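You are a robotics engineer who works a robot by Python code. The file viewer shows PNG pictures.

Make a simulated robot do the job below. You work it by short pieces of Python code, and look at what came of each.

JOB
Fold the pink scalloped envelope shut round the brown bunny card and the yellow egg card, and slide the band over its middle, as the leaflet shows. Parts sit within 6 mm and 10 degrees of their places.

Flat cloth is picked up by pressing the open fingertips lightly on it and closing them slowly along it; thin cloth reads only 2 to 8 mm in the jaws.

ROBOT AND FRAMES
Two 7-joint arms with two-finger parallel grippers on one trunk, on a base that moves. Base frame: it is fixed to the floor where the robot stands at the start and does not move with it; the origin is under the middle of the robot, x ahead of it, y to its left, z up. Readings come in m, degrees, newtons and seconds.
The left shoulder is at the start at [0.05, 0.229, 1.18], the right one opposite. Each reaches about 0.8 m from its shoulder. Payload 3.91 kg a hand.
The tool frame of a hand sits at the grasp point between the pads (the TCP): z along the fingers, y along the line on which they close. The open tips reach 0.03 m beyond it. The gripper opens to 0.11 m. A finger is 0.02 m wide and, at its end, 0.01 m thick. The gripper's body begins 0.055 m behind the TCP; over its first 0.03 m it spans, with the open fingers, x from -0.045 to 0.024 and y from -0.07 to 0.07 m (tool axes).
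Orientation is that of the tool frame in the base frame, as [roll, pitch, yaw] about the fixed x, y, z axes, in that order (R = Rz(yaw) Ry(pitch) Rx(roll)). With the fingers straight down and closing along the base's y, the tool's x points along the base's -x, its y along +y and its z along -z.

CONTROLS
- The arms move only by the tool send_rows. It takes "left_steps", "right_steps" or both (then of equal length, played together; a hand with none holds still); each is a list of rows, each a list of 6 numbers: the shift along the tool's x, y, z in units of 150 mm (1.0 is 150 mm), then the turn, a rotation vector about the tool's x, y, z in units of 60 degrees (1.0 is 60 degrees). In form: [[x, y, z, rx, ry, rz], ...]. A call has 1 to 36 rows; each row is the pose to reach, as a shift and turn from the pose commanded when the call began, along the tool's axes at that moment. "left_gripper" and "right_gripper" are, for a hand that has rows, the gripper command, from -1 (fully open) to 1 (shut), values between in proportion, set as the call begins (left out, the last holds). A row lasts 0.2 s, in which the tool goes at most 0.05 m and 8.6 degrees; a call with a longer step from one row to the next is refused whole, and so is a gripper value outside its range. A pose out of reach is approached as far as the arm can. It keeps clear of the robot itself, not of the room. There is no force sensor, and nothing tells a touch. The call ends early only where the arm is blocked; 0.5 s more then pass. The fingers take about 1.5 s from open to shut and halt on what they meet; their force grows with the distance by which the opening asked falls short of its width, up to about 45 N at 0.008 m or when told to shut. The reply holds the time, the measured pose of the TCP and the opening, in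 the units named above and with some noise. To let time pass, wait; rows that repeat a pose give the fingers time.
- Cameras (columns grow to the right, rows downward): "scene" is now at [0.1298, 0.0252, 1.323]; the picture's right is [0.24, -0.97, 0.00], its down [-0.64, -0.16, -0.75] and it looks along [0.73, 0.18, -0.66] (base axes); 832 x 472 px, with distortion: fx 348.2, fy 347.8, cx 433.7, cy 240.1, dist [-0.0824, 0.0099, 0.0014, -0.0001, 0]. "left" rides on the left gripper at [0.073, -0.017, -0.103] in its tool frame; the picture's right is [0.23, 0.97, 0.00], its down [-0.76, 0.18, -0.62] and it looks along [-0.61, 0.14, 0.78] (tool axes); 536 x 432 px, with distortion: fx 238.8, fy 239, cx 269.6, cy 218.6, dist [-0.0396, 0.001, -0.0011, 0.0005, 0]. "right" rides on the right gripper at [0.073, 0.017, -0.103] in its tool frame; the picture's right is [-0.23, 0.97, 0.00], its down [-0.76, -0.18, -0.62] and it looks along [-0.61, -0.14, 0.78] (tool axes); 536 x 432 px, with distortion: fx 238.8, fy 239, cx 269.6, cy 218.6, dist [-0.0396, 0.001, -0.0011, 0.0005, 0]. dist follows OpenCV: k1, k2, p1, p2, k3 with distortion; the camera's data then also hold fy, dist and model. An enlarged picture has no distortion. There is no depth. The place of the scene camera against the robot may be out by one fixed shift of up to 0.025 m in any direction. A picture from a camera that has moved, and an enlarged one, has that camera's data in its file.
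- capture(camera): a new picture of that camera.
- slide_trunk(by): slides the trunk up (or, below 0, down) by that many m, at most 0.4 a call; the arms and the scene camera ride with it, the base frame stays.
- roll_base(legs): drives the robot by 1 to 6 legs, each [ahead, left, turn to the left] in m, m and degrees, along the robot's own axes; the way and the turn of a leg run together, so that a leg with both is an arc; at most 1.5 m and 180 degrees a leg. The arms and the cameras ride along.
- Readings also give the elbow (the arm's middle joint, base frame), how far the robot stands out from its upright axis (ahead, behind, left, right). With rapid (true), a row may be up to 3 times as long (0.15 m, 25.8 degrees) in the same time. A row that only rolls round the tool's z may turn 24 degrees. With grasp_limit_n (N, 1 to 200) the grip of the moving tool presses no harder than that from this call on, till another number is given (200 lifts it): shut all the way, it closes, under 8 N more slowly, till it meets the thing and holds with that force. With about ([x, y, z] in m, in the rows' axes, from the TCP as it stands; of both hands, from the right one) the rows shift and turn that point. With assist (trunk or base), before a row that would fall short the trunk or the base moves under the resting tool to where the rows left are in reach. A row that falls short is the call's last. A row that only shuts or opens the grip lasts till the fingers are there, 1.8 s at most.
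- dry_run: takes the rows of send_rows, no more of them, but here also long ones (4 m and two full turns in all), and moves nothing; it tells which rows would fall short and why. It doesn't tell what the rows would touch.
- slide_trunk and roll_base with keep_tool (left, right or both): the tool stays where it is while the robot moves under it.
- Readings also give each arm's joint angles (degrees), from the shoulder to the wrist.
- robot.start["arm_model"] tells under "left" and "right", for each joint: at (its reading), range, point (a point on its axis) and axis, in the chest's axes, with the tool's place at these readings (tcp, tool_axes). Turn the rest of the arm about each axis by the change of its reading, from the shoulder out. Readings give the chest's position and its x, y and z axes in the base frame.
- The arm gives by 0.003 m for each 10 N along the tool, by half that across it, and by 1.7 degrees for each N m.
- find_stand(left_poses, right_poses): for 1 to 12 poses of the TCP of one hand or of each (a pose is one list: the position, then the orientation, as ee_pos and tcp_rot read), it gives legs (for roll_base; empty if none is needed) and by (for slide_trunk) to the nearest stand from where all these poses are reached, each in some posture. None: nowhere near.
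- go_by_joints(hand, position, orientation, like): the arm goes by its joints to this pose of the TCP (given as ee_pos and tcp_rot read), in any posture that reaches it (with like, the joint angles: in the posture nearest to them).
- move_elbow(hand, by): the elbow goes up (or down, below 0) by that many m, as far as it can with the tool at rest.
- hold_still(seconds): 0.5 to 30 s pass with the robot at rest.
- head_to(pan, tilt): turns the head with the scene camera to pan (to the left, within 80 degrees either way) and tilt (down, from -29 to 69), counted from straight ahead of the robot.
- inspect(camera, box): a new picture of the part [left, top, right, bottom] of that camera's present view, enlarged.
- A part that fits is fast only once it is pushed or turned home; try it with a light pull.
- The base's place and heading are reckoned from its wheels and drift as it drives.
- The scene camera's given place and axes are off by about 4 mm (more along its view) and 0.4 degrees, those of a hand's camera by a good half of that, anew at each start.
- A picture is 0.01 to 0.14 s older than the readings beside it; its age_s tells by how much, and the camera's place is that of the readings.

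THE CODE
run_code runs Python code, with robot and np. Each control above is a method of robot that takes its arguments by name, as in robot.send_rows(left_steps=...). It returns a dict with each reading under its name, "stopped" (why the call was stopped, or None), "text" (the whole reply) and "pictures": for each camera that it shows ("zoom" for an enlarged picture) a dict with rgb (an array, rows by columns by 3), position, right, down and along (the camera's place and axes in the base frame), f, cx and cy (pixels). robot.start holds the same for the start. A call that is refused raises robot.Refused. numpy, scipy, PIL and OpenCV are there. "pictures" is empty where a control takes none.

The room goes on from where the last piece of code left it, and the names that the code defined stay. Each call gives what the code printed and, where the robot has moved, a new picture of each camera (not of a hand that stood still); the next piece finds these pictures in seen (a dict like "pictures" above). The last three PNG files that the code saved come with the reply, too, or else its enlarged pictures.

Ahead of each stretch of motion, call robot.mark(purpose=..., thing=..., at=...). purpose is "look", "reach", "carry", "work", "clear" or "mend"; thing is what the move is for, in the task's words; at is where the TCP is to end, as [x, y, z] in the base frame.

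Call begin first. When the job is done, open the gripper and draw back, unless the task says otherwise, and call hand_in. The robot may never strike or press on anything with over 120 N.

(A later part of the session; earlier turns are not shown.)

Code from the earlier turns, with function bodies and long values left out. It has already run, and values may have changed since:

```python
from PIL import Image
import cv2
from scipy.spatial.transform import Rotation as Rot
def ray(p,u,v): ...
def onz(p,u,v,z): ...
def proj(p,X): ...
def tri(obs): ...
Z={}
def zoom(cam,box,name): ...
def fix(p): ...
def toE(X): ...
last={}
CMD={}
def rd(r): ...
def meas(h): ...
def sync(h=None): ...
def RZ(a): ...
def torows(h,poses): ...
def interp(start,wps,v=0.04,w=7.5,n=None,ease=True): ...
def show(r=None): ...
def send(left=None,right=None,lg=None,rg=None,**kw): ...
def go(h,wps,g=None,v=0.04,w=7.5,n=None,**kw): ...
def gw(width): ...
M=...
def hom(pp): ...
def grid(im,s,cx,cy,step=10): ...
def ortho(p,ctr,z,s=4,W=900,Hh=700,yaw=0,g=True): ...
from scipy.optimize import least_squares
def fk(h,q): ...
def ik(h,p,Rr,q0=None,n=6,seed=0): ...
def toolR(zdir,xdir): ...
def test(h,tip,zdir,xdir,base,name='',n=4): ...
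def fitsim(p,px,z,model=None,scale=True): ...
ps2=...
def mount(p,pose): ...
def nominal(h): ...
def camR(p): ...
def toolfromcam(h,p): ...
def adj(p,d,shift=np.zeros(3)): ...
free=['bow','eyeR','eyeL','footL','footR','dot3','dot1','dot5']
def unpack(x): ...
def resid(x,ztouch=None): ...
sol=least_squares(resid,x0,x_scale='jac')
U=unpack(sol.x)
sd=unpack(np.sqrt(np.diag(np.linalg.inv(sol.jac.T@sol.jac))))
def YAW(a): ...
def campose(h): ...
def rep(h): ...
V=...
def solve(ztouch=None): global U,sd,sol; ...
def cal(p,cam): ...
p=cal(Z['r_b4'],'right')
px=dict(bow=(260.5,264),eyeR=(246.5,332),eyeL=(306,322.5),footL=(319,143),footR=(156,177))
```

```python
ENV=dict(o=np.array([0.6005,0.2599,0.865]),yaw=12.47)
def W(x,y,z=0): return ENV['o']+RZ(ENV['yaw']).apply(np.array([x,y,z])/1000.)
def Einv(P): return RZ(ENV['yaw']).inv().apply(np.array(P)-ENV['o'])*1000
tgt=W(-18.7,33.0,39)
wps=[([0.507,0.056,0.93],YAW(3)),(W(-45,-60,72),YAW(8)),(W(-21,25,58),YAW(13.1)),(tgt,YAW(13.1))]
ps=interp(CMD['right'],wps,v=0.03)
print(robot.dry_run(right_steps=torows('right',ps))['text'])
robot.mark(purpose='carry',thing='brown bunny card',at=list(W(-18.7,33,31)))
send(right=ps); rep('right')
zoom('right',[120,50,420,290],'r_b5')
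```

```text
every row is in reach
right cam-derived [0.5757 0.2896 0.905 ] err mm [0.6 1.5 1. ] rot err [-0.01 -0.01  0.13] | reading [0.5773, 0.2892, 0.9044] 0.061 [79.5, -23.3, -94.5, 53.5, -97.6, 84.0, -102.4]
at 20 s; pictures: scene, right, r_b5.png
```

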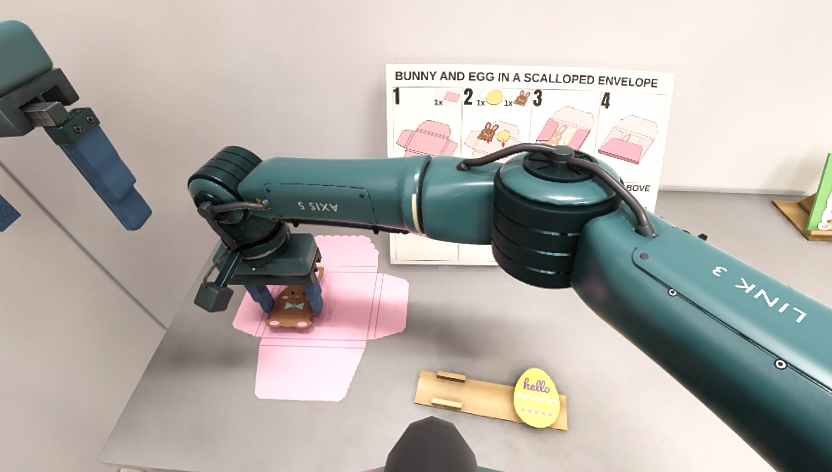

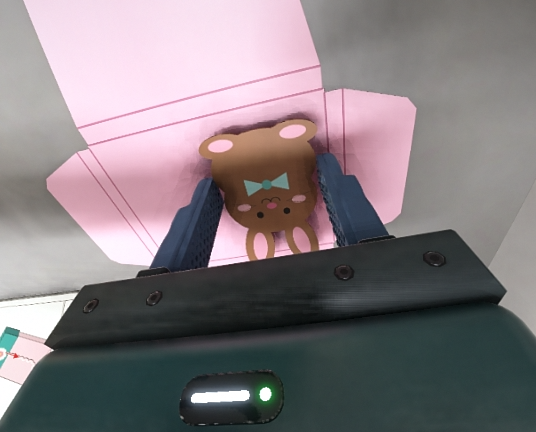

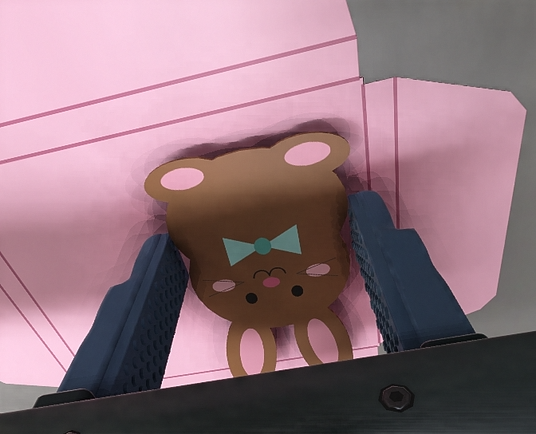

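```python
zoom('right',[35,100,200,280],'r_env5')
p=Z['r_b5']; print(p['f'])
```

```text
411.5
at 20 s; pictures: r_env5.png
```

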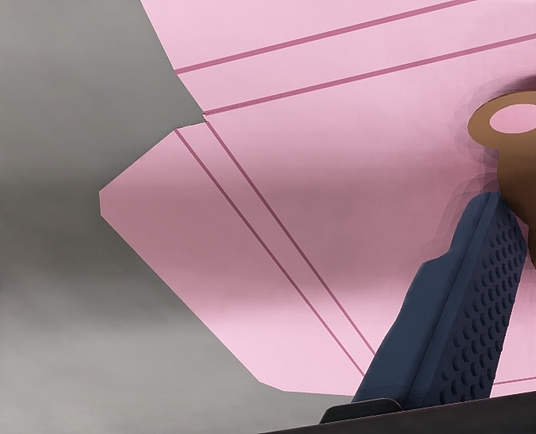

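```python
V+=[(Z['r_b5'],'right',1,dict(NL=(363,77),nw_L=(356,37),lw_N=(395.5,77),lf_N1=(512,92),lf_N2=(526,110),lf_F2=(496,295),FL=(379,346))),
    (Z['r_env5'],'right',1,dict(NR=(202,114),nw_R=(174.5,72),rw_N=(176,129),rf_N1=(99,191),rf_N2=(101,214),rf_F2=(259,381),rf_F1=(284,391)))]
solve()
ENV=dict(o=np.array(U['env'][:3]),yaw=U['env'][3])
p=cal(Z['r_b5'],'right')
px=dict(bow=(263,246),eyeR=(251.5,298),eyeL=(297,291),footL=(307.5,153.5),footR=(182,179))
for z in(0.880,0.882,0.884):
    f=fitsim(p,px,z,{k:U['pts'][k][:2]*1000-U['pts']['bow'][:2]*1000 for k in px}); print(z,f,Einv(np.r_[f[0]/1000,z]))
```

```text
126.56039399114478 339
left [-0.0013  0.0002  0.0013  0.0056  0.0024  0.0051] [0.0002 0.0004 0.001  0.0008 0.001  0.0007]
right [ 0.0001  0.0001  0.0017  0.0018  0.0089 -0.005 ] [0.0002 0.0004 0.001  0.0011 0.0006 0.0005]
scene [ 0.0001 -0.0005  0.0039 -0.0018  0.0011 -0.0011] [0.0019 0.0025 0.0027 0.0015 0.0015 0.0009]
sh [ 0.0019  0.0014 -0.0145] [0.0013 0.0016 0.0036]
st [-0.0063  0.0035  0.5351] [0.0002 0.0002 0.0427]
env [ 0.6008  0.2607  0.8626 12.6483  0.9786] [0.0005 0.0002 0.001  0.045  0.0008]
fg [-0.0001  0.0002 -0.0003] [0.0001 0.0004 0.0006]
bow [0.5055 0.0512 0.8778] [0.0005 0.0003 0.001 ]
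eyeR [0.5278 0.043  0.8776] [0.0005 0.0003 0.001 ]
eyeL [0.5269 0.0609 0.8777] [0.0005 0.0003 0.001 ]
footL [0.4757 0.0697 0.8778] [0.0005 0.0003 0.001 ]
footR [0.478  0.0305 0.8765] [0.0006 0.0003 0.001 ]
dot3 [ 0.5115 -0.0535  0.8746] [0.0007 0.0005 0.0012]
dot1 [ 0.5106 -0.0374  0.875 ] [0.0007 0.0005 0.0013]
dot5 [ 0.5121 -0.0694  0.8746] [0.0007 0.0006 0.0012]
0.88 (array([576.3, 289.4]), 9.5, 1.0111, 0.43) [-17.6627  33.3562  17.3503]
0.882 (array([575.2, 289.4]), 9.5, 0.9952, 0.43) [-18.7361  33.597   19.3503]
0.884 (array([574. , 289.4]), 9.5, 0.9793, 0.42) [-19.9069  33.8598  21.3503]
at 20 s; pictures: none, as the robot has not moved
```

```python
p0,R0=CMD['right']
go('right',[(p0+RZ(12.6).apply([-0.0008,-0.0005,0])+[0,0,-0.012],R0)],v=0.006)
rep('right')
zoom('right',[300,135,360,215],'t1')
```

```text
right cam-derived [0.5762 0.2875 0.8916] err mm [ 1.7  0.  -0.4] rot err [ 0.19 -0.09  0.12] | reading [0.5769, 0.2866, 0.8927] 0.061 [78.3, -22.9, -95.5, 53.9, -98.3, 82.8, -102.1]
at 21 s; pictures: scene, right, t1.png
```

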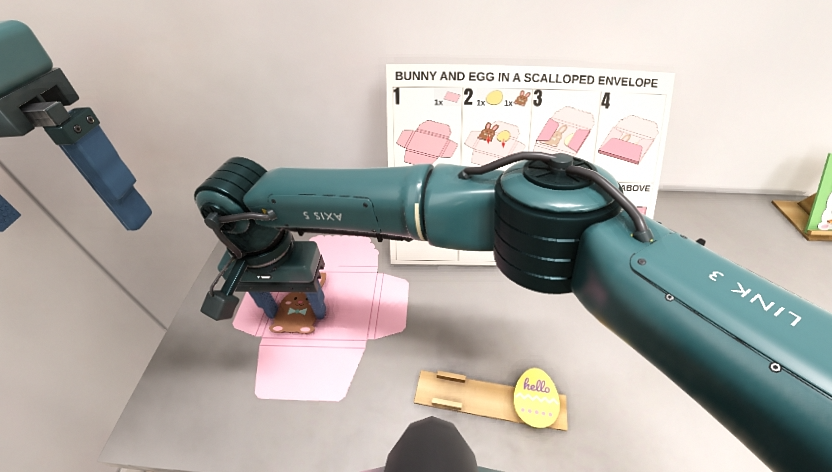

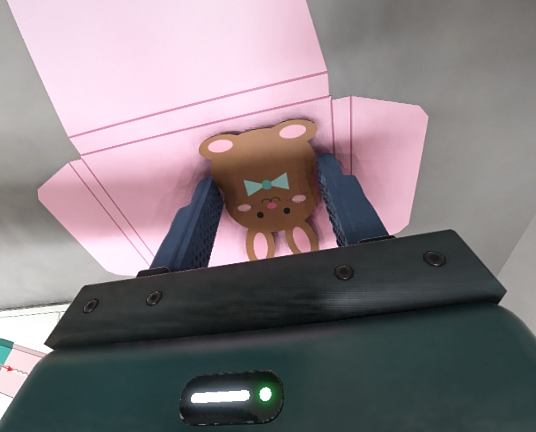

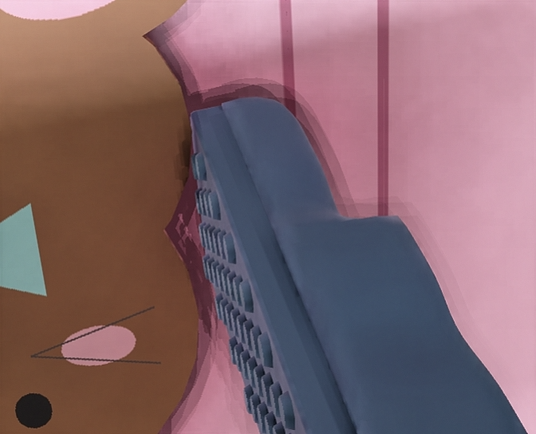

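```python
robot.mark(purpose='clear',thing='brown bunny card',at=list(CMD['right'][0]+[0,0,0.03]))
send(right=[CMD['right']],rg=gw(0.069))
Z['r_rel']=robot.inspect(camera='right',box=[120,50,420,290])['pictures']['zoom']
# egg: widest point 14 mm ahead of the middle dot
eggyaw=2.7; egg=U['pts']['dot3']+RZ(eggyaw).apply([0.0135,0,0])
print(egg)
p0,R0=CMD['right']
robot.mark(purpose='reach',thing='yellow egg card',at=[egg[0],egg[1],0.899])
go('right',[(p0+[0,0,0.022],R0),(W(-45,-50,75),YAW(9)),([egg[0]+0.002,egg[1]+0.02,0.94],YAW(3)),([egg[0],egg[1],0.925],YAW(eggyaw))],v=0.04)
rep('right')
zoom('right',[190,90,350,250],'r_e6'); zoom('scene',[225,228,415,408],'s_env6')
```

```text
[ 0.525  -0.0529  0.8746]
right cam-derived [ 0.5246 -0.054   0.924 ] err mm [-0.4 -1.2 -1. ] rot err [-0.11 -0.14  0.08] | reading [0.5238, -0.0544, 0.9248] 0.0692 [80.9, 42.4, -96.8, 137.8, -104.1, 86.4, -73.2]
at 24 s; pictures: scene, right, r_e6.png, s_env6.png
```

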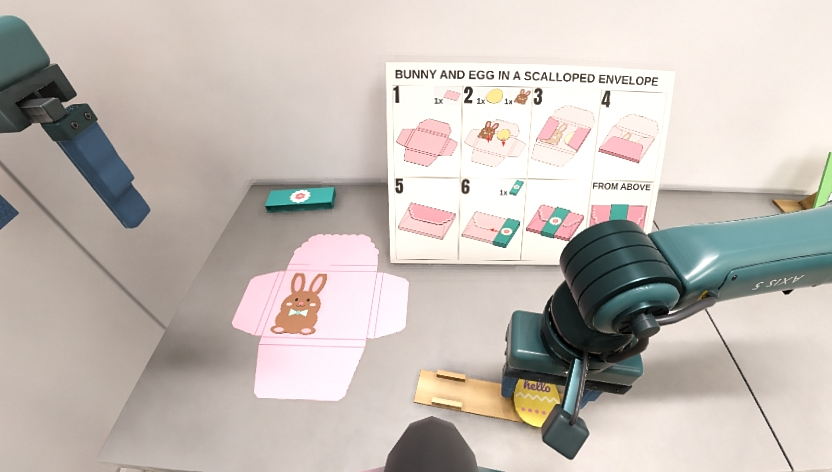

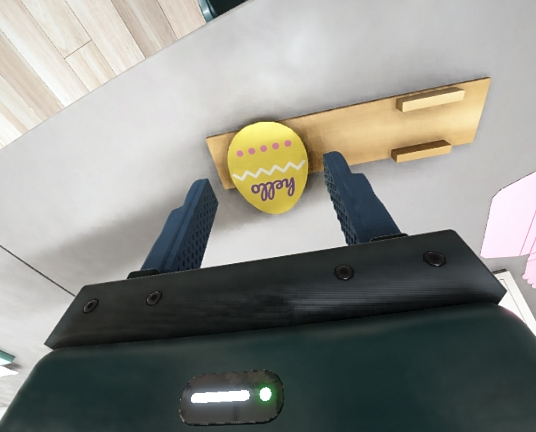

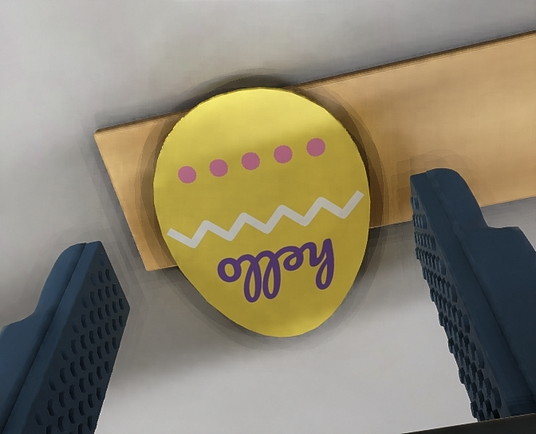

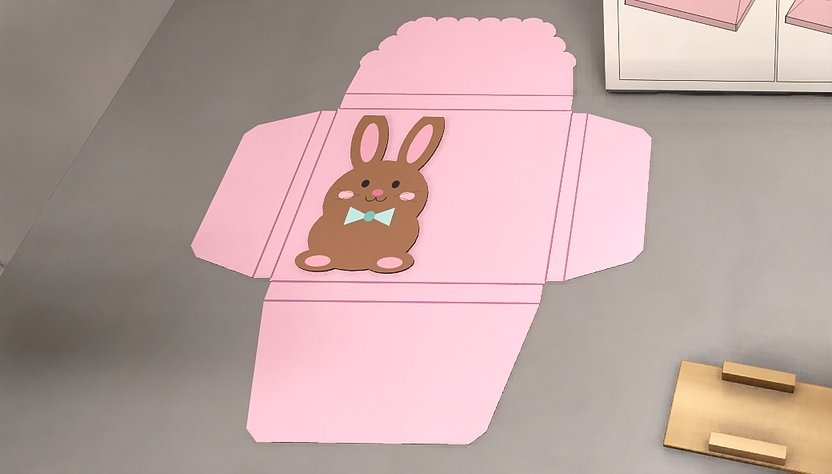

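```python
V+=[(Z['r_e6'],'right',1,dict(dot5=(187,174),dot3=(250.5,161),dot1=(316,147)))]
solve()
ENV=dict(o=np.array(U['env'][:3]),yaw=U['env'][3])
Image.fromarray(ortho(cal(Z['s_env6'],'scene'),ENV['o'],ENV['o'][2]+0.002,s=5,yaw=ENV['yaw'],W=900,Hh=700)).save('a1.png')
Image.fromarray(ortho(cal(Z['r_e6'],'right'),CMD['right'][0],U['pts']['dot3'][2],s=6,yaw=2.7,W=600,Hh=600)).save('a2.png')
print(last['chest position'])
```

```text
128.678033196608 345
left [-0.0013  0.0002  0.0011  0.0056  0.0025  0.005 ] [0.0002 0.0004 0.001  0.0008 0.001  0.0007]
right [ 0.0001  0.0001  0.0016  0.0014  0.0088 -0.0051] [0.0002 0.0004 0.0009 0.001  0.0006 0.0005]
scene [-0.0002 -0.0007  0.004  -0.002   0.0012 -0.0013] [0.0019 0.0025 0.0027 0.0015 0.0015 0.0009]
sh [ 0.0017  0.0011 -0.0142] [0.0013 0.0016 0.0036]
st [-0.0063  0.0035  0.5322] [0.0002 0.0002 0.0422]
env [ 0.6008  0.2607  0.8627 12.6559  0.9788] [0.0005 0.0002 0.001  0.0441 0.0008]
fg [-0.0001  0.0002 -0.0003] [0.0001 0.0004 0.0006]
bow [0.5055 0.0511 0.8779] [0.0005 0.0003 0.001 ]
eyeR [0.5278 0.043  0.8777] [0.0005 0.0003 0.001 ]
eyeL [0.5269 0.0609 0.8778] [0.0005 0.0003 0.001 ]
footL [0.4757 0.0696 0.8779] [0.0005 0.0003 0.001 ]
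footR [0.478  0.0304 0.8766] [0.0006 0.0003 0.001 ]
dot3 [ 0.5118 -0.0539  0.8742] [0.0007 0.0004 0.0012]
dot1 [ 0.511  -0.0378  0.8745] [0.0007 0.0004 0.0012]
dot5 [ 0.5125 -0.0699  0.8742] [0.0007 0.0005 0.0012]
[0.2285, 0.0033, 1.178]
at 24 s; pictures: a1.png, a2.png
```

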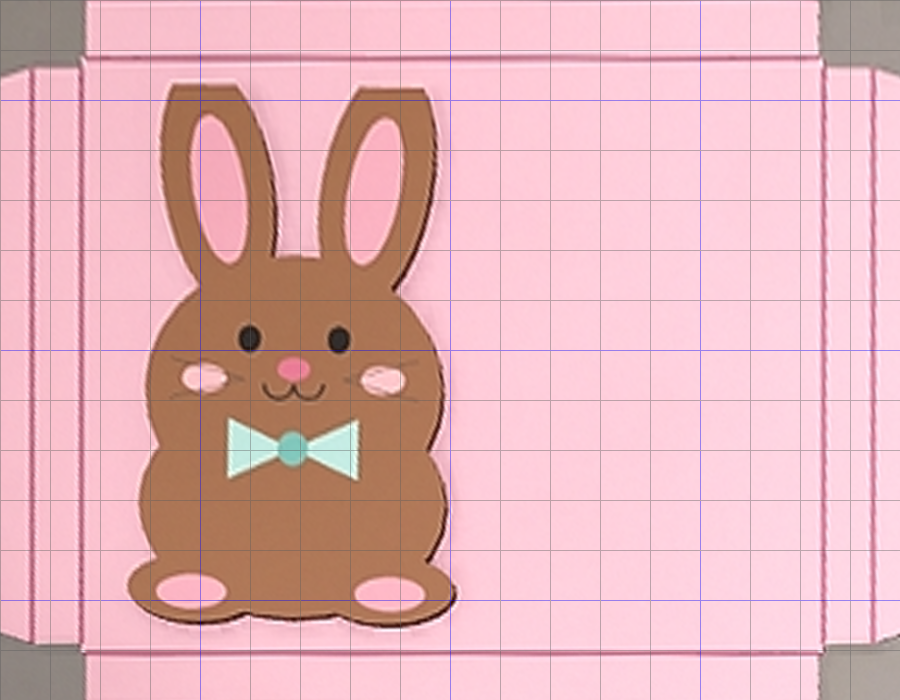

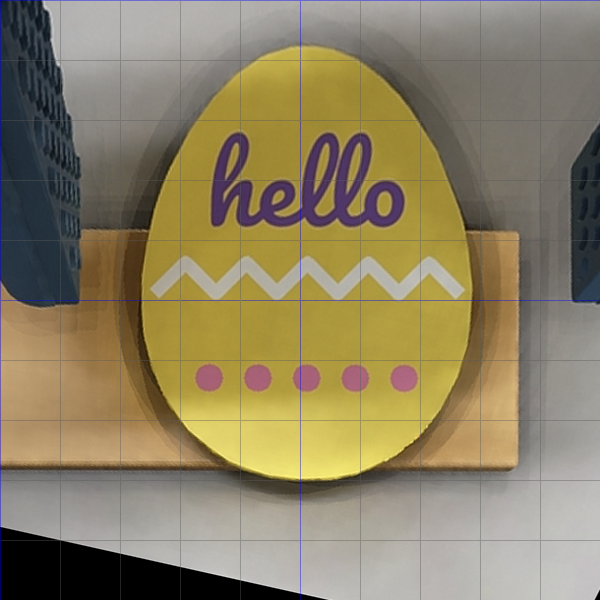

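```python
p0,R0=CMD['right']
tg=p0+RZ(2.7).apply([0,-0.0008,0]); tg[2]=0.8995
go('right',[(tg,R0)],v=0.02)
send(right=[CMD['right']],rg=1,grasp_limit_n=12)
rep('right')
zoom('right',[180,100,360,270],'r_e7')
```

```text
right cam-derived [ 0.5235 -0.0551  0.8976] err mm [-1.5 -1.4 -1.9] rot err [-0.1  0.   0.1] | reading [0.5239, -0.0552, 0.8981] 0.0534 [77.8, 42.0, -99.6, 136.3, -109.2, 84.6, -73.5]
at 27 s; pictures: scene, right, r_e7.png
```

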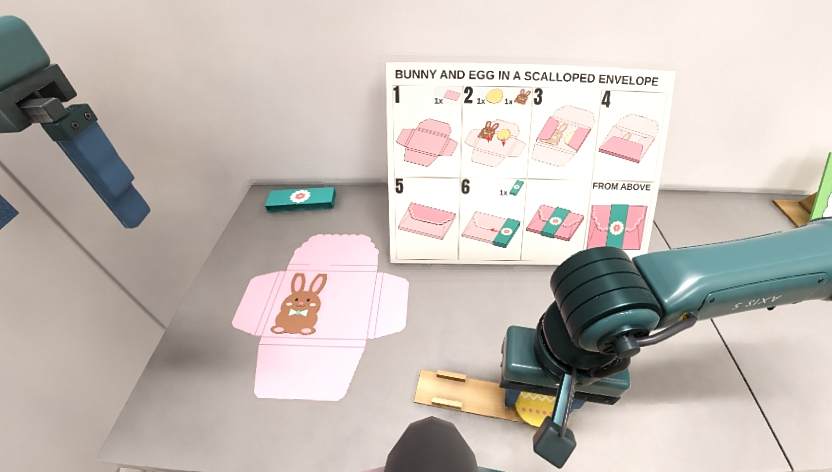

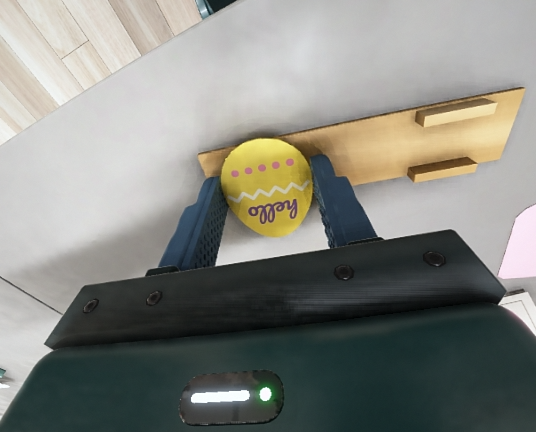

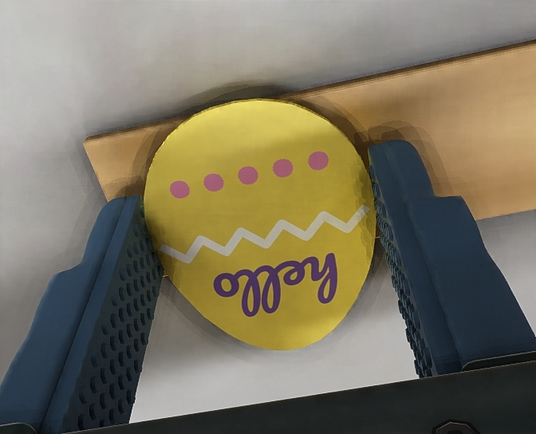

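```python
p0,R0=CMD['right']
robot.mark(purpose='carry',thing='yellow egg card',at=list(W(-6.5,-38.3,30)))
go('right',[(p0+[0,0.005,0.028],R0),(W(-50,-130,70),YAW(8)),(W(-9,-45,56),YAW(12.66)),(W(-6.5,-38.3,39),YAW(12.66))],v=0.035)
rep('right')
zoom('right',[120,50,420,290],'r_e8')
```

```text
right cam-derived [0.602  0.2205 0.903 ] err mm [-0.8 -1.4  1.3] rot err [ 0.06  0.03 -0.13] | reading [0.6036, 0.2211, 0.9029] 0.0534 [80.0, -8.1, -94.3, 72.3, -98.7, 84.2, -98.0]
at 29 s; pictures: scene, right, r_e8.png
```

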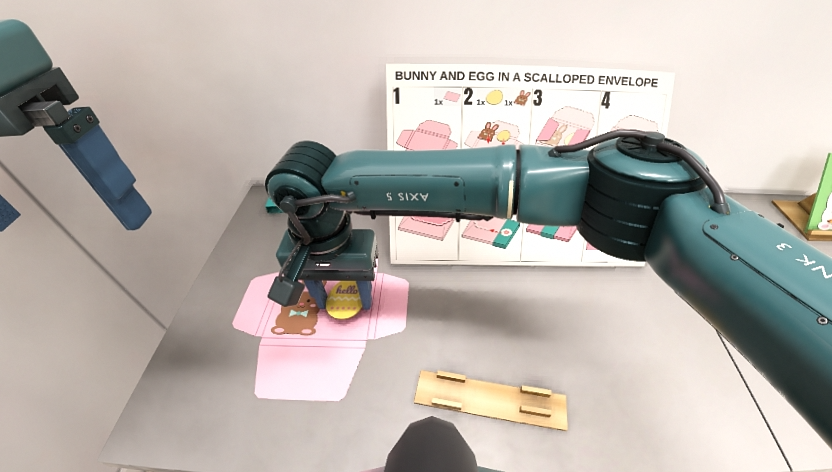

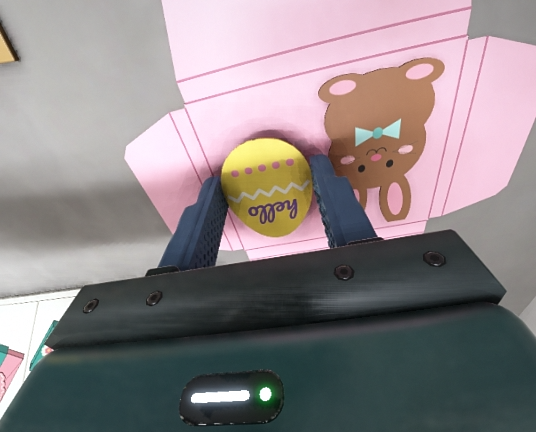

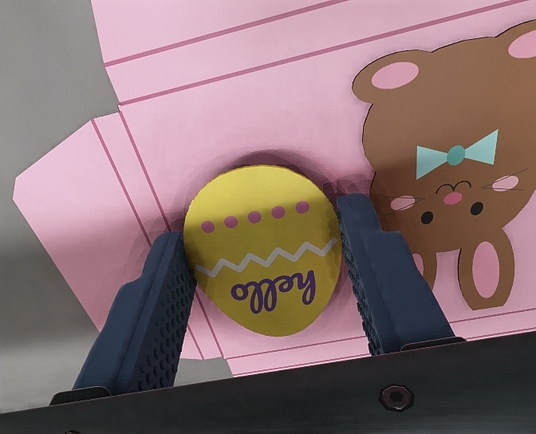

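```python
p=cal(seen['right'],'right')
px=dict(NR=(184.5,104.5),NL=(468,35.5),nw_R=(177,82),rw_N=(170,112),rf_N1=(126,146),lw_N=(488,36),lw_F=(442,215),FL=(429,219),FR=(245,251))
M2={k:np.array(v)*U['env'][4] for k,v in M.items()}
for z in(0.859,0.861,0.863): print(z,fitsim(p,px,z,M2))
t,Rt=toolfromcam('right',seen['right']); print(Einv(t))
Image.fromarray(ortho(cal(Z['r_e8'],'right'),ENV['o'],t[2]-0.03+0.009,s=5,yaw=ENV['yaw'],W=900,Hh=700)).save('a1.png')
Image.fromarray(ortho(cal(Z['r_e8'],'right'),ENV['o'],ENV['o'][2]+0.002,s=5,yaw=ENV['yaw'],W=900,Hh=700)).save('a2.png')
```

```text
0.859 (array([603.4, 261.4]), 12.85, 1.0259, 0.87)
0.861 (array([602.4, 260.8]), 12.85, 1.0119, 0.86)
0.863 (array([601.3, 260.3]), 12.85, 0.9979, 0.85)
[ -7.6047 -39.4591  40.2652]
at 29 s; pictures: a1.png, a2.png
```

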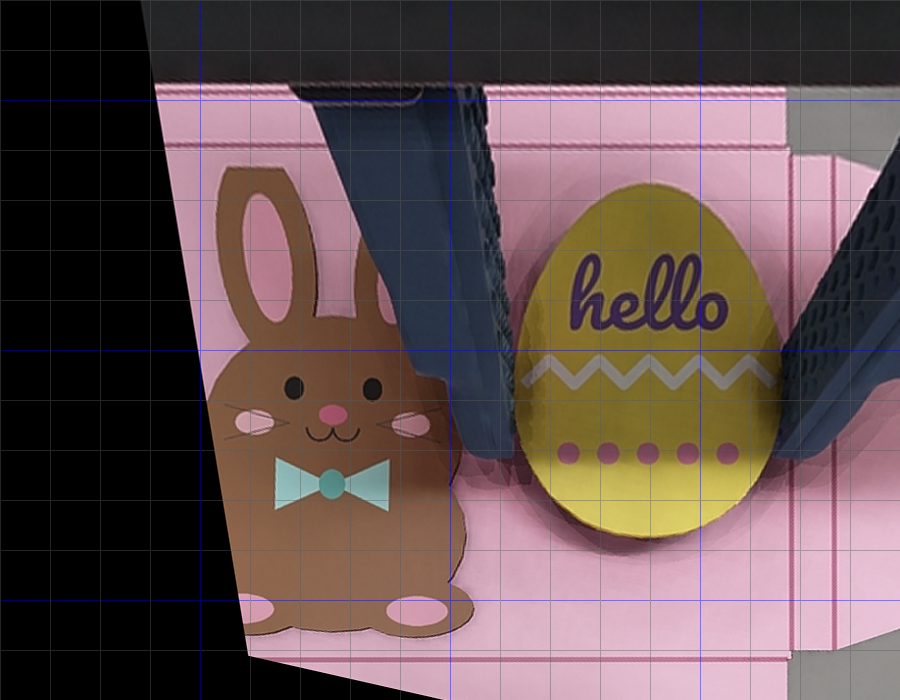

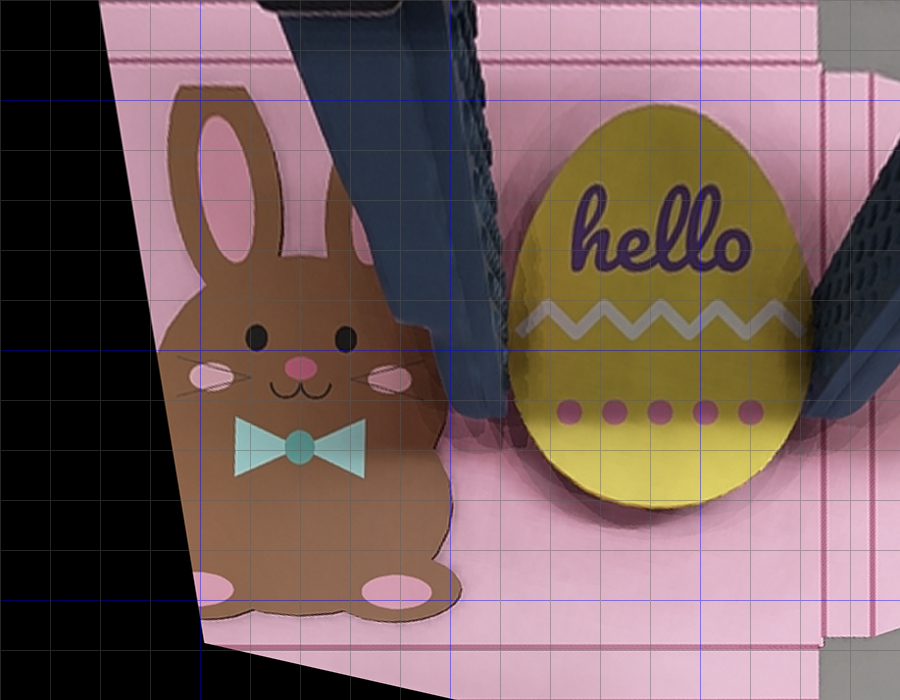

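```python
p0,R0=CMD['right']
tg=p0+RZ(12.6).apply([0.0015,0.0003,0]); tg[2]=0.8905
go('right',[(tg,R0)],v=0.006)
rep('right')
robot.mark(purpose='clear',thing='yellow egg card',at=list(tg+[0,0,0.02]))
send(right=[CMD['right']],rg=gw(0.0575))
rep('right')
zoom('right',[120,50,420,290],'r_e9')
```

```text
right cam-derived [0.6044 0.2228 0.8909] err mm [0.1 0.2 0.4] rot err [ 0.13 -0.11 -0.21] | reading [0.6048, 0.2218, 0.8918] 0.0534 [78.9, -8.4, -95.2, 70.9, -99.4, 83.0, -98.8]
right cam-derived [0.6071 0.2224 0.8906] err mm [ 2.9 -0.1  0.1] rot err [-0.01 -0.07 -0.19] | reading [0.6051, 0.2218, 0.8918] 0.0575 [78.9, -8.5, -95.2, 70.8, -99.4, 83.1, -98.8]
at 31 s; pictures: scene, right, r_e9.png
```

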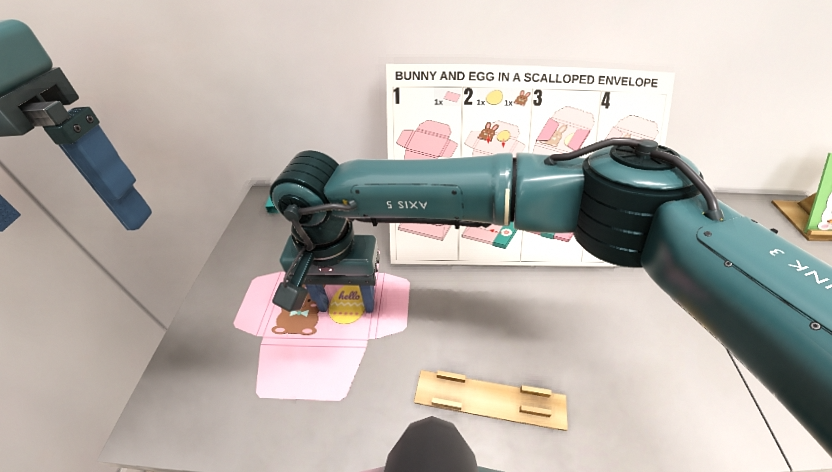

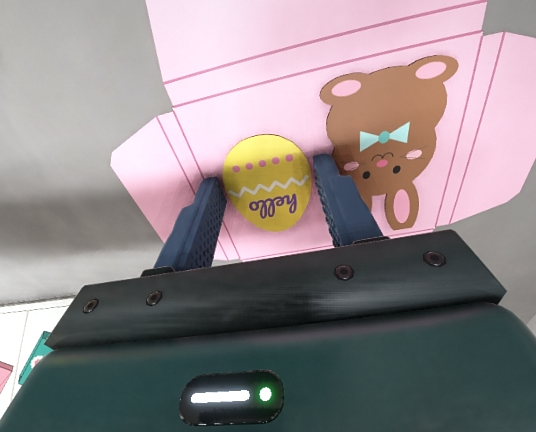

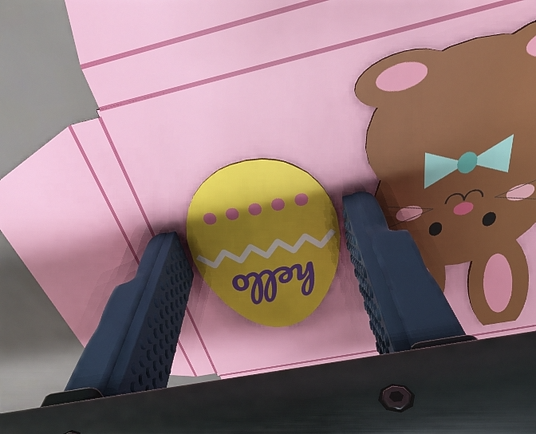

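```python
p=cal(seen['right'],'right'); t,Rt=toolfromcam('right',seen['right'])
px=dict(NR=(172.5,107.5),NL=(483,32),nw_R=(164,83),rw_N=(156,116),rf_N1=(111,152),lw_N=(505,32),lw_F=(450,223),FL=(437,227),FR=(240,259))
for dz in(-0.002,0,0.002): print(dz,t[2]-0.03+dz,fitsim(p,px,t[2]-0.03+dz,M2))
zoom('scene',[225,228,415,408],'s_env9')
ps9=dict(ps2)
Image.fromarray(ortho(cal(Z['s_env9'],'scene'),ENV['o'],ENV['o'][2],s=3,yaw=ENV['yaw'],W=900,Hh=900)).save('a1.png')
```

```text
-0.002 0.8585936892946411 (array([607., 261.]), 12.9, 1.0307, 1.67)
0 0.8605936892946411 (array([605.9, 260.4]), 12.9, 1.0153, 1.65)
0.002 0.8625936892946411 (array([604.8, 259.9]), 12.9, 0.9999, 1.62)
at 31 s; pictures: s_env9.png, a1.png
```

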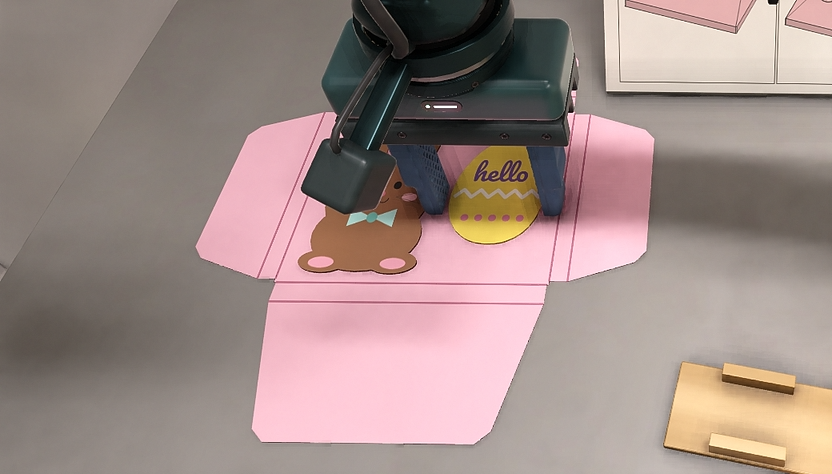

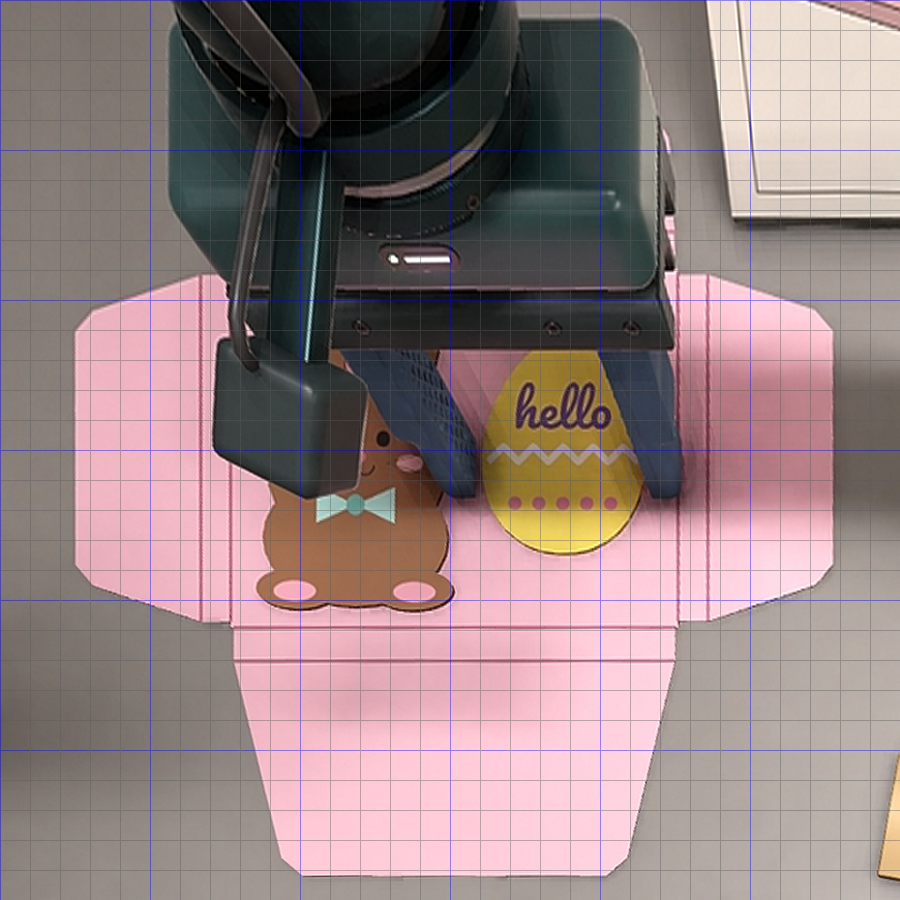

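```python
ENV['o']=W(1.2,-0.8,0); ENV['o'][2]=0.862
def Ev(v): return RZ(ENV['yaw']).apply(np.array(v,float))
def lean(az,deg,spin=0):
    """hand whose camera side (+x) faces E-azimuth az, top leaning away from az by deg"""
    a=np.radians(az); d=np.radians(deg); u=np.array([np.cos(a),np.sin(a),0])
    z=u*np.sin(d)+np.array([0,0,-np.cos(d)]); x=u*np.cos(d)+np.array([0,0,np.sin(d)])
    return toolR(Ev(z),Ev(x))*RZ(spin)
def at(P,Rr,pt=(0,0,30)): return (W(*P)-Rr.apply(np.array(pt)/1000.),Rr)
HEEL=(-10,0,30); TOE=(10,0,30)
p0,R0=CMD['right']
go('right',[(p0+[0,0,0.016],R0)],v=0.012)
robot.mark(purpose='reach',thing='pink envelope: hold its base and meet the left flap',at=list(at((-25,131,8),lean(-90,-2),TOE)[0]))
Rh=lean(90,40)
rp=interp(CMD['right'],[at((-30,-22,24),lean(112,28),HEEL),at((-43,-17,8),Rh,HEEL)],v=0.03)
Rl=lean(-90,-2)
lp=interp(CMD['left'],[at((-30,160,90),lean(-110,0),TOE),at((-25,134,12),Rl,TOE)],v=0.035,n=max(len(rp),14))
print(len(rp),len(lp))
print(robot.dry_run(left_steps=torows('left',lp),right_steps=torows('right',rp+[rp[-1]]*(len(lp)-len(rp))))['text'])
```

```text
15 15
every row is in reach
at 32 s; pictures: scene, right
```

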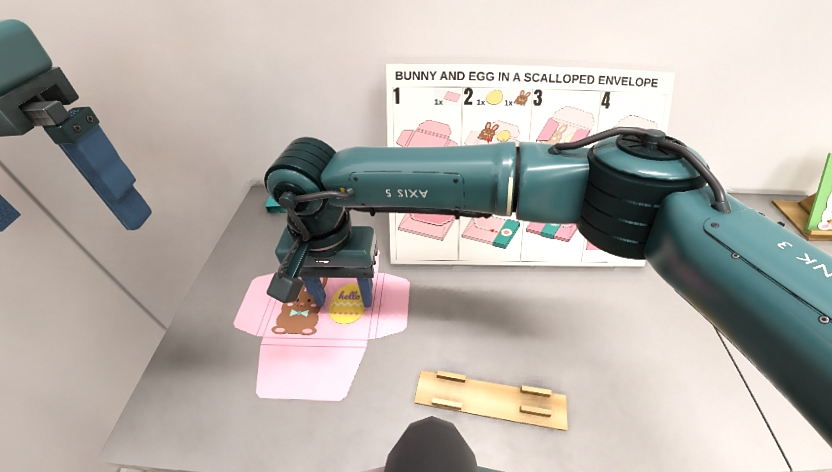

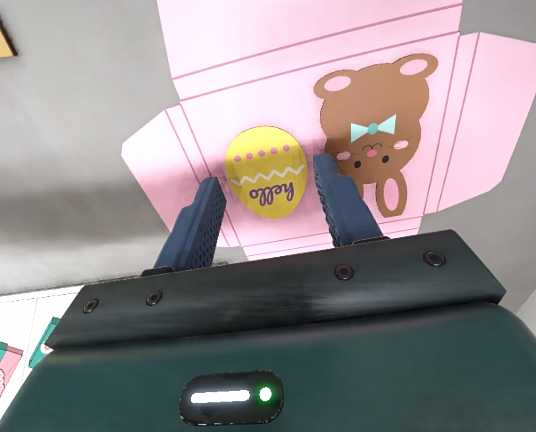

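```python
send(left=lp,right=rp,lg=1,rg=1,grasp_limit_n=30)
rep('left'); rep('right'); print(last['left_elbow'],last['right_elbow'])
zoom('scene',[200,230,400,390],'t1'); zoom('left',[190,90,350,230],'t2'); zoom('right',[190,90,350,230],'t3')
```

```text
left cam-derived [0.5459 0.3948 0.903 ] err mm [-0.6  0.6 -1.4] rot err [0.08 0.08 0.1 ] | reading [0.5456, 0.3951, 0.9028] 0.0089 [-51.8, 135.2, 19.9, 113.7, -78.4, 45.8, -42.8]
right cam-derived [0.5662 0.222  0.8994] err mm [-0.2 -0.8  0. ] rot err [ 0.22 -0.06 -0.15] | reading [0.5675, 0.2216, 0.8995] 0.0 [61.3, 13.5, -83.0, 98.3, -112.0, 53.8, -8.8]
[0.3593, 0.4863, 1.304] [0.6035, -0.1973, 1.0364]
at 35 s; pictures: scene, right, left, t1.png, t2.png, t3.png
```

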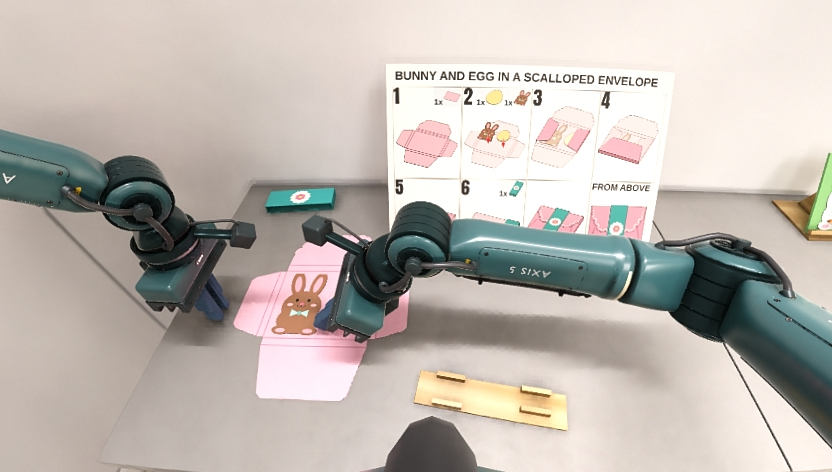

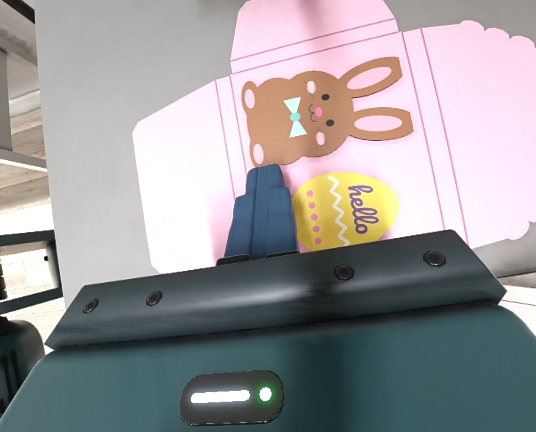

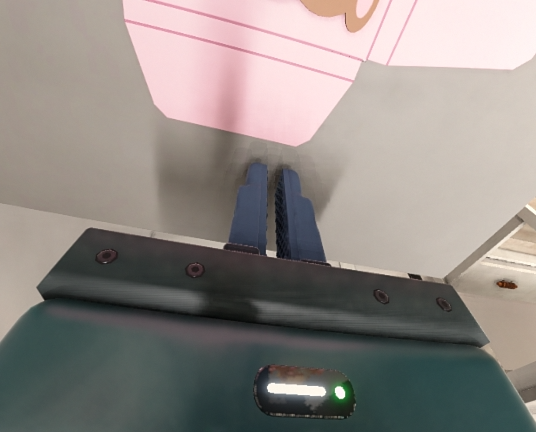

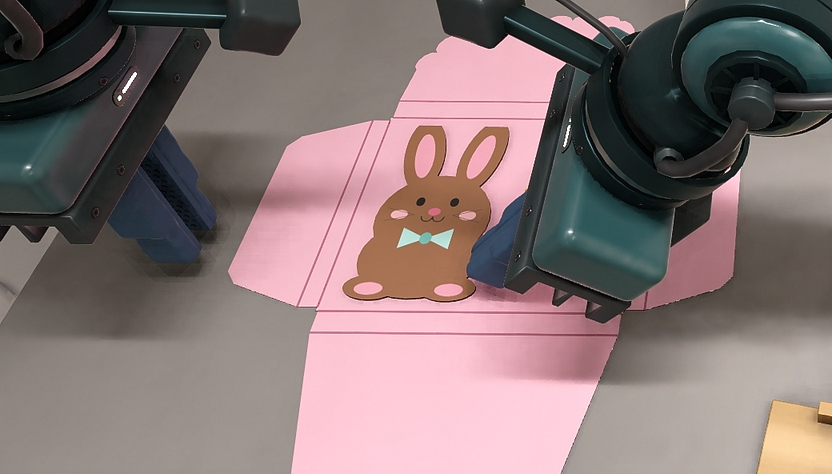

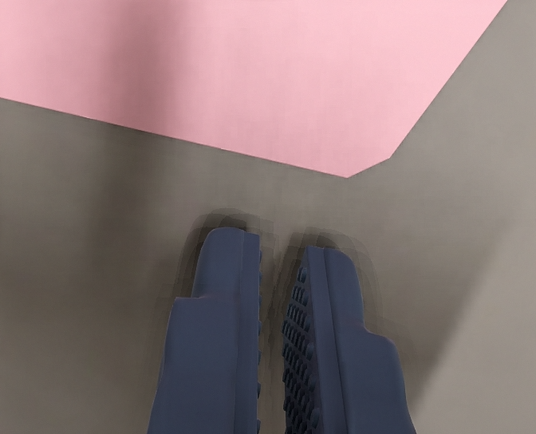

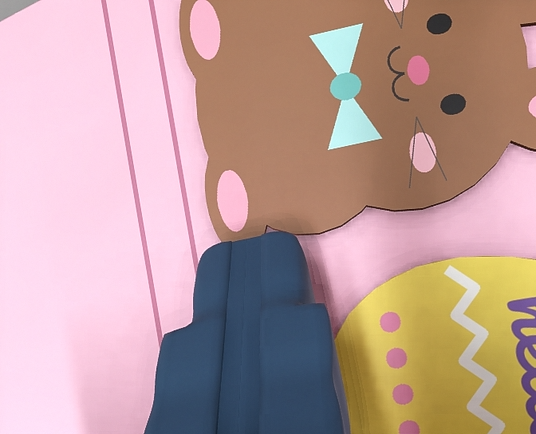

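```python
def tipE(h,pt,n=1):
    t,Rt=meas(h); t2,Rt2=campose(h)
    return Einv(t+Rt.apply(np.array(pt)/1000.)),Einv(t2+Rt2.apply(np.array(pt)/1000.)),Einv(CMD[h][0]+CMD[h][1].apply(np.array(pt)/1000.))
def rr(h,pt):
    a,b,c_=tipE(h,pt); t,Rt=meas(h)
    print(h,'tip read',np.round(a,1),'cam',np.round(b,1),'cmd',np.round(c_,1),'roterr(E)',np.round(RZ(ENV['yaw']).inv().apply(np.degrees((Rt*CMD[h][1].inv()).as_rotvec())),2),'w',last[h+'_grip_width'],last[h+'_joint angles'])
send(left=interp(CMD['left'],[at((-22,130,-1.5),Rl,TOE)],v=0.006),right=interp(CMD['right'],[at((-43,-17,-3),Rh,HEEL)],v=0.005))
rr('left',TOE); rr('right',HEEL)
zoom('left',[220,120,330,200],'t2'); zoom('scene',[180,260,300,350],'t1')
```

```text
left tip read [-21.9 131.5  -1.8] cam [-21.6 130.1  -1.5] cmd [-22.  130.   -1.5] roterr(E) [0.1  0.2  0.05] w 0.0002 [-54.7, 136.7, 20.7, 112.3, -79.0, 44.2, -41.7]
right tip read [-41.2 -19.4  -2.1] cam [-41.2 -19.5  -0.8] cmd [-43. -17.  -3.] roterr(E) [ 0.3  -0.08 -0.02] w 0.0 [60.3, 13.6, -83.4, 97.3, -112.3, 52.7, -10.1]
at 36 s; pictures: scene, right, left, t2.png, t1.png
```

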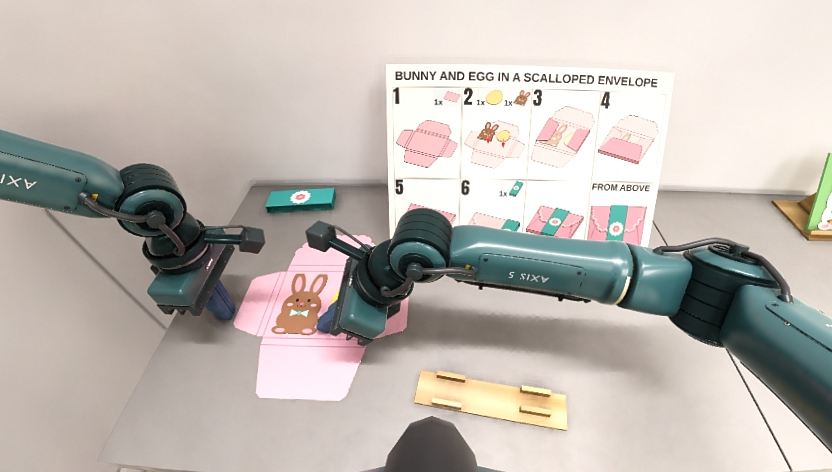

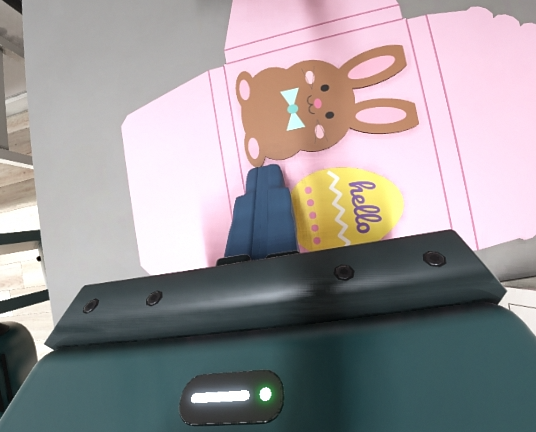

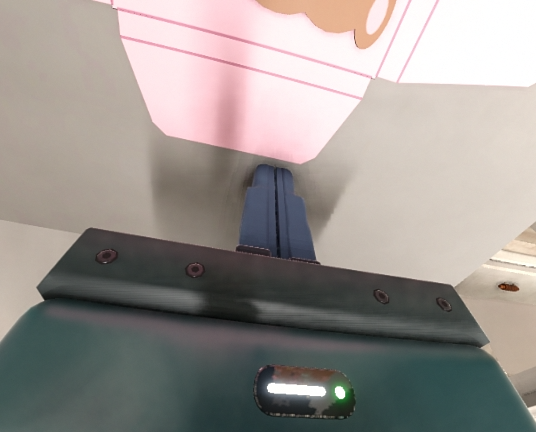

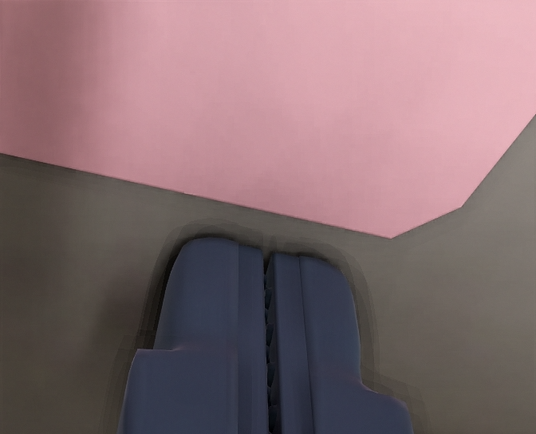

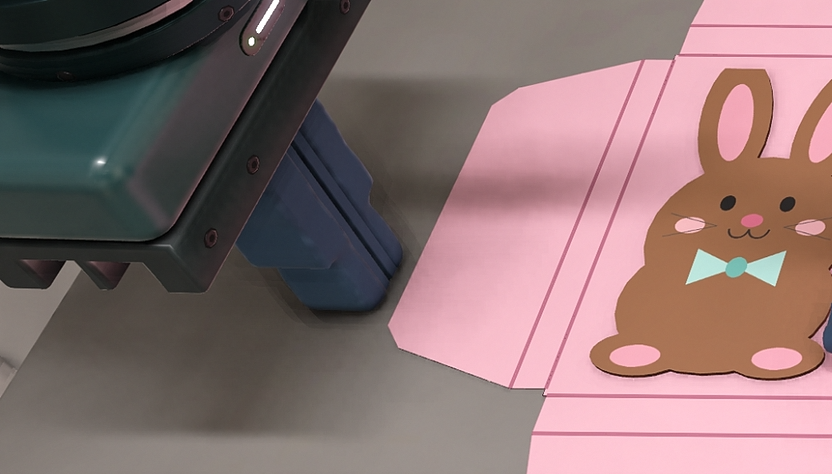

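```python
def snap(cam,box): return robot.inspect(camera=cam,box=box)['pictures']['zoom']
def shift(a,b,roi=None):
    ga=cv2.cvtColor(a['rgb'],cv2.COLOR_RGB2GRAY).astype(np.float32); gb=cv2.cvtColor(b['rgb'],cv2.COLOR_RGB2GRAY).astype(np.float32)
    pts=cv2.goodFeaturesToTrack(ga,40,0.03,15,mask=roi)
    q,st,_=cv2.calcOpticalFlowPyrLK(ga.astype(np.uint8),gb.astype(np.uint8),pts,None,winSize=(21,21))
    return pts[st==1],q[st==1]
def dmove(a,b,cam,z=None,roi=None):
    """camera translation (E mm) between two pictures of flat paper"""
    P,Q=shift(a,b,roi); A=cal(a,cam); z=ENV['o'][2] if z is None else z
    X=np.array([onz(A,*u,z) for u in P])
    def f(d):
        B=dict(A); B['position']=A['position']+Ev(d[:3])/1000; Rm=(Rot.from_rotvec(Ev(np.radians(d[3:])))*camR(A)).as_matrix(); B['right'],B['down'],B['along']=Rm.T
        return np.r_[(proj(B,X)-Q).ravel(),d[3:]*2]
    s=least_squares(f,np.zeros(6),loss='soft_l1',f_scale=0.3); return np.round(s.x,2),len(P),round(float(np.median(abs(s.fun))),2)
bl=[100,0,440,165]; br=[110,0,450,160]
a1,a2=snap('left',bl),snap('right',br)
send(left=[at((-22,130,-3),Rl,TOE)]*2,right=[at((-43,-17,-4.5),Rh,HEEL)]*2)
b1,b2=snap('left',bl),snap('right',br)
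roi=np.zeros(a1['rgb'].shape[:2],np.uint8); roi[:320]=255
print(dmove(a1,b1,'left',roi=roi),dmove(a2,b2,'right',roi=roi))
rr('left',TOE); rr('right',HEEL)
Image.fromarray(np.hstack([b1['rgb'],b2['rgb']])).save('a1.png')
```

```text
(array([ 0.12, -0.2 , -0.89,  0.11, -0.07,  0.  ]), 24, 0.22) (array([-0.11,  0.02,  0.23, -0.03, -0.04, -0.  ]), 40, 0.18)
left tip read [-21.9 131.3  -2. ] cam [-21.6 129.9  -1.7] cmd [-22. 130.  -3.] roterr(E) [0.1  0.1  0.05] w 0.0002 [-54.8, 136.8, 20.7, 112.3, -79.1, 44.1, -41.6]
right tip read [-41.1 -19.4  -2.2] cam [-41.3 -19.5  -0.8] cmd [-43.  -17.   -4.5] roterr(E) [ 0.4  -0.15  0.02] w 0.0 [60.3, 13.6, -83.4, 97.2, -112.3, 52.6, -10.1]
at 37 s; pictures: scene, a1.png
```

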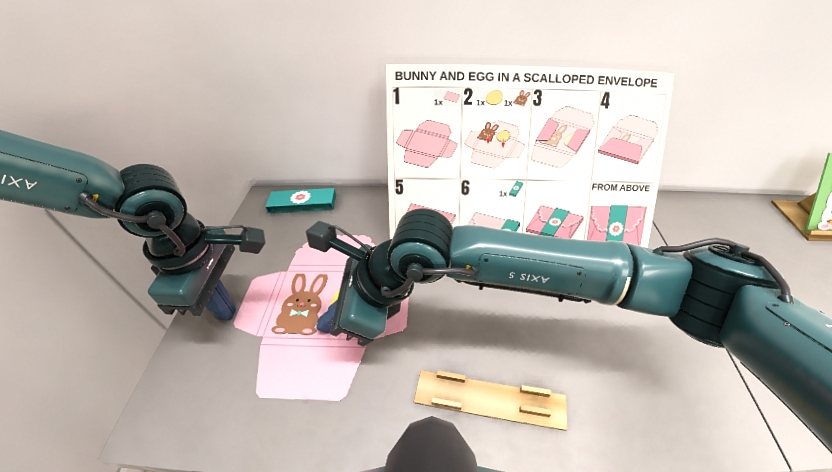

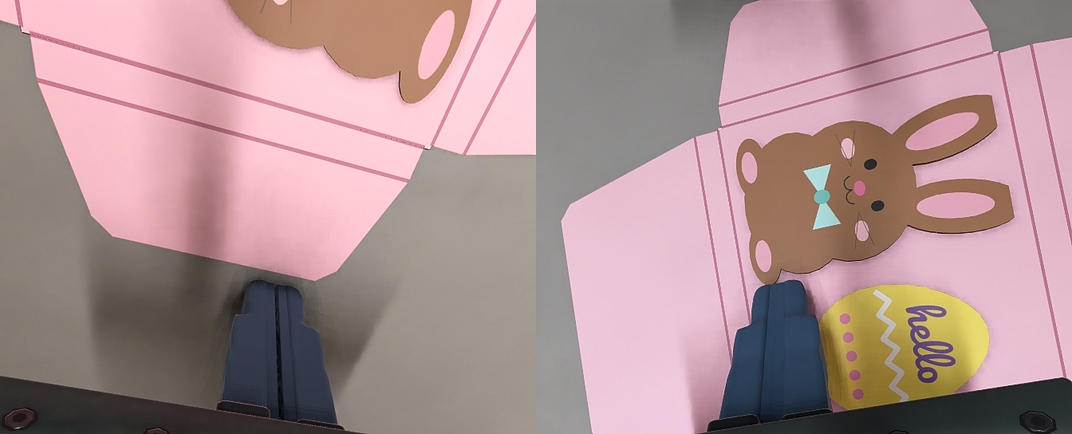

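```python
p=snap('left',[220,120,330,200]); Image.fromarray(p['rgb']).save('t2.png')
q=cal(p,'left'); t,Rt=toolfromcam('left',p); toe=t+Rt.apply([0.01,0,0.03])
print(proj(q,toe),Einv(toe))
for u in [(0,153),(392,238),(462,208)]: print(Einv(onz(q,*u,toe[2]+0.0008))-Einv(toe))
```

```text
[[267.727  249.2891]] [-21.5841 129.9407  -1.7014]
[33.6256 -5.4503  0.8   ]
[-14.4198  -5.3624   0.8   ]
[-21.4334 -11.0796   0.8   ]
at 37 s; pictures: t2.png
```

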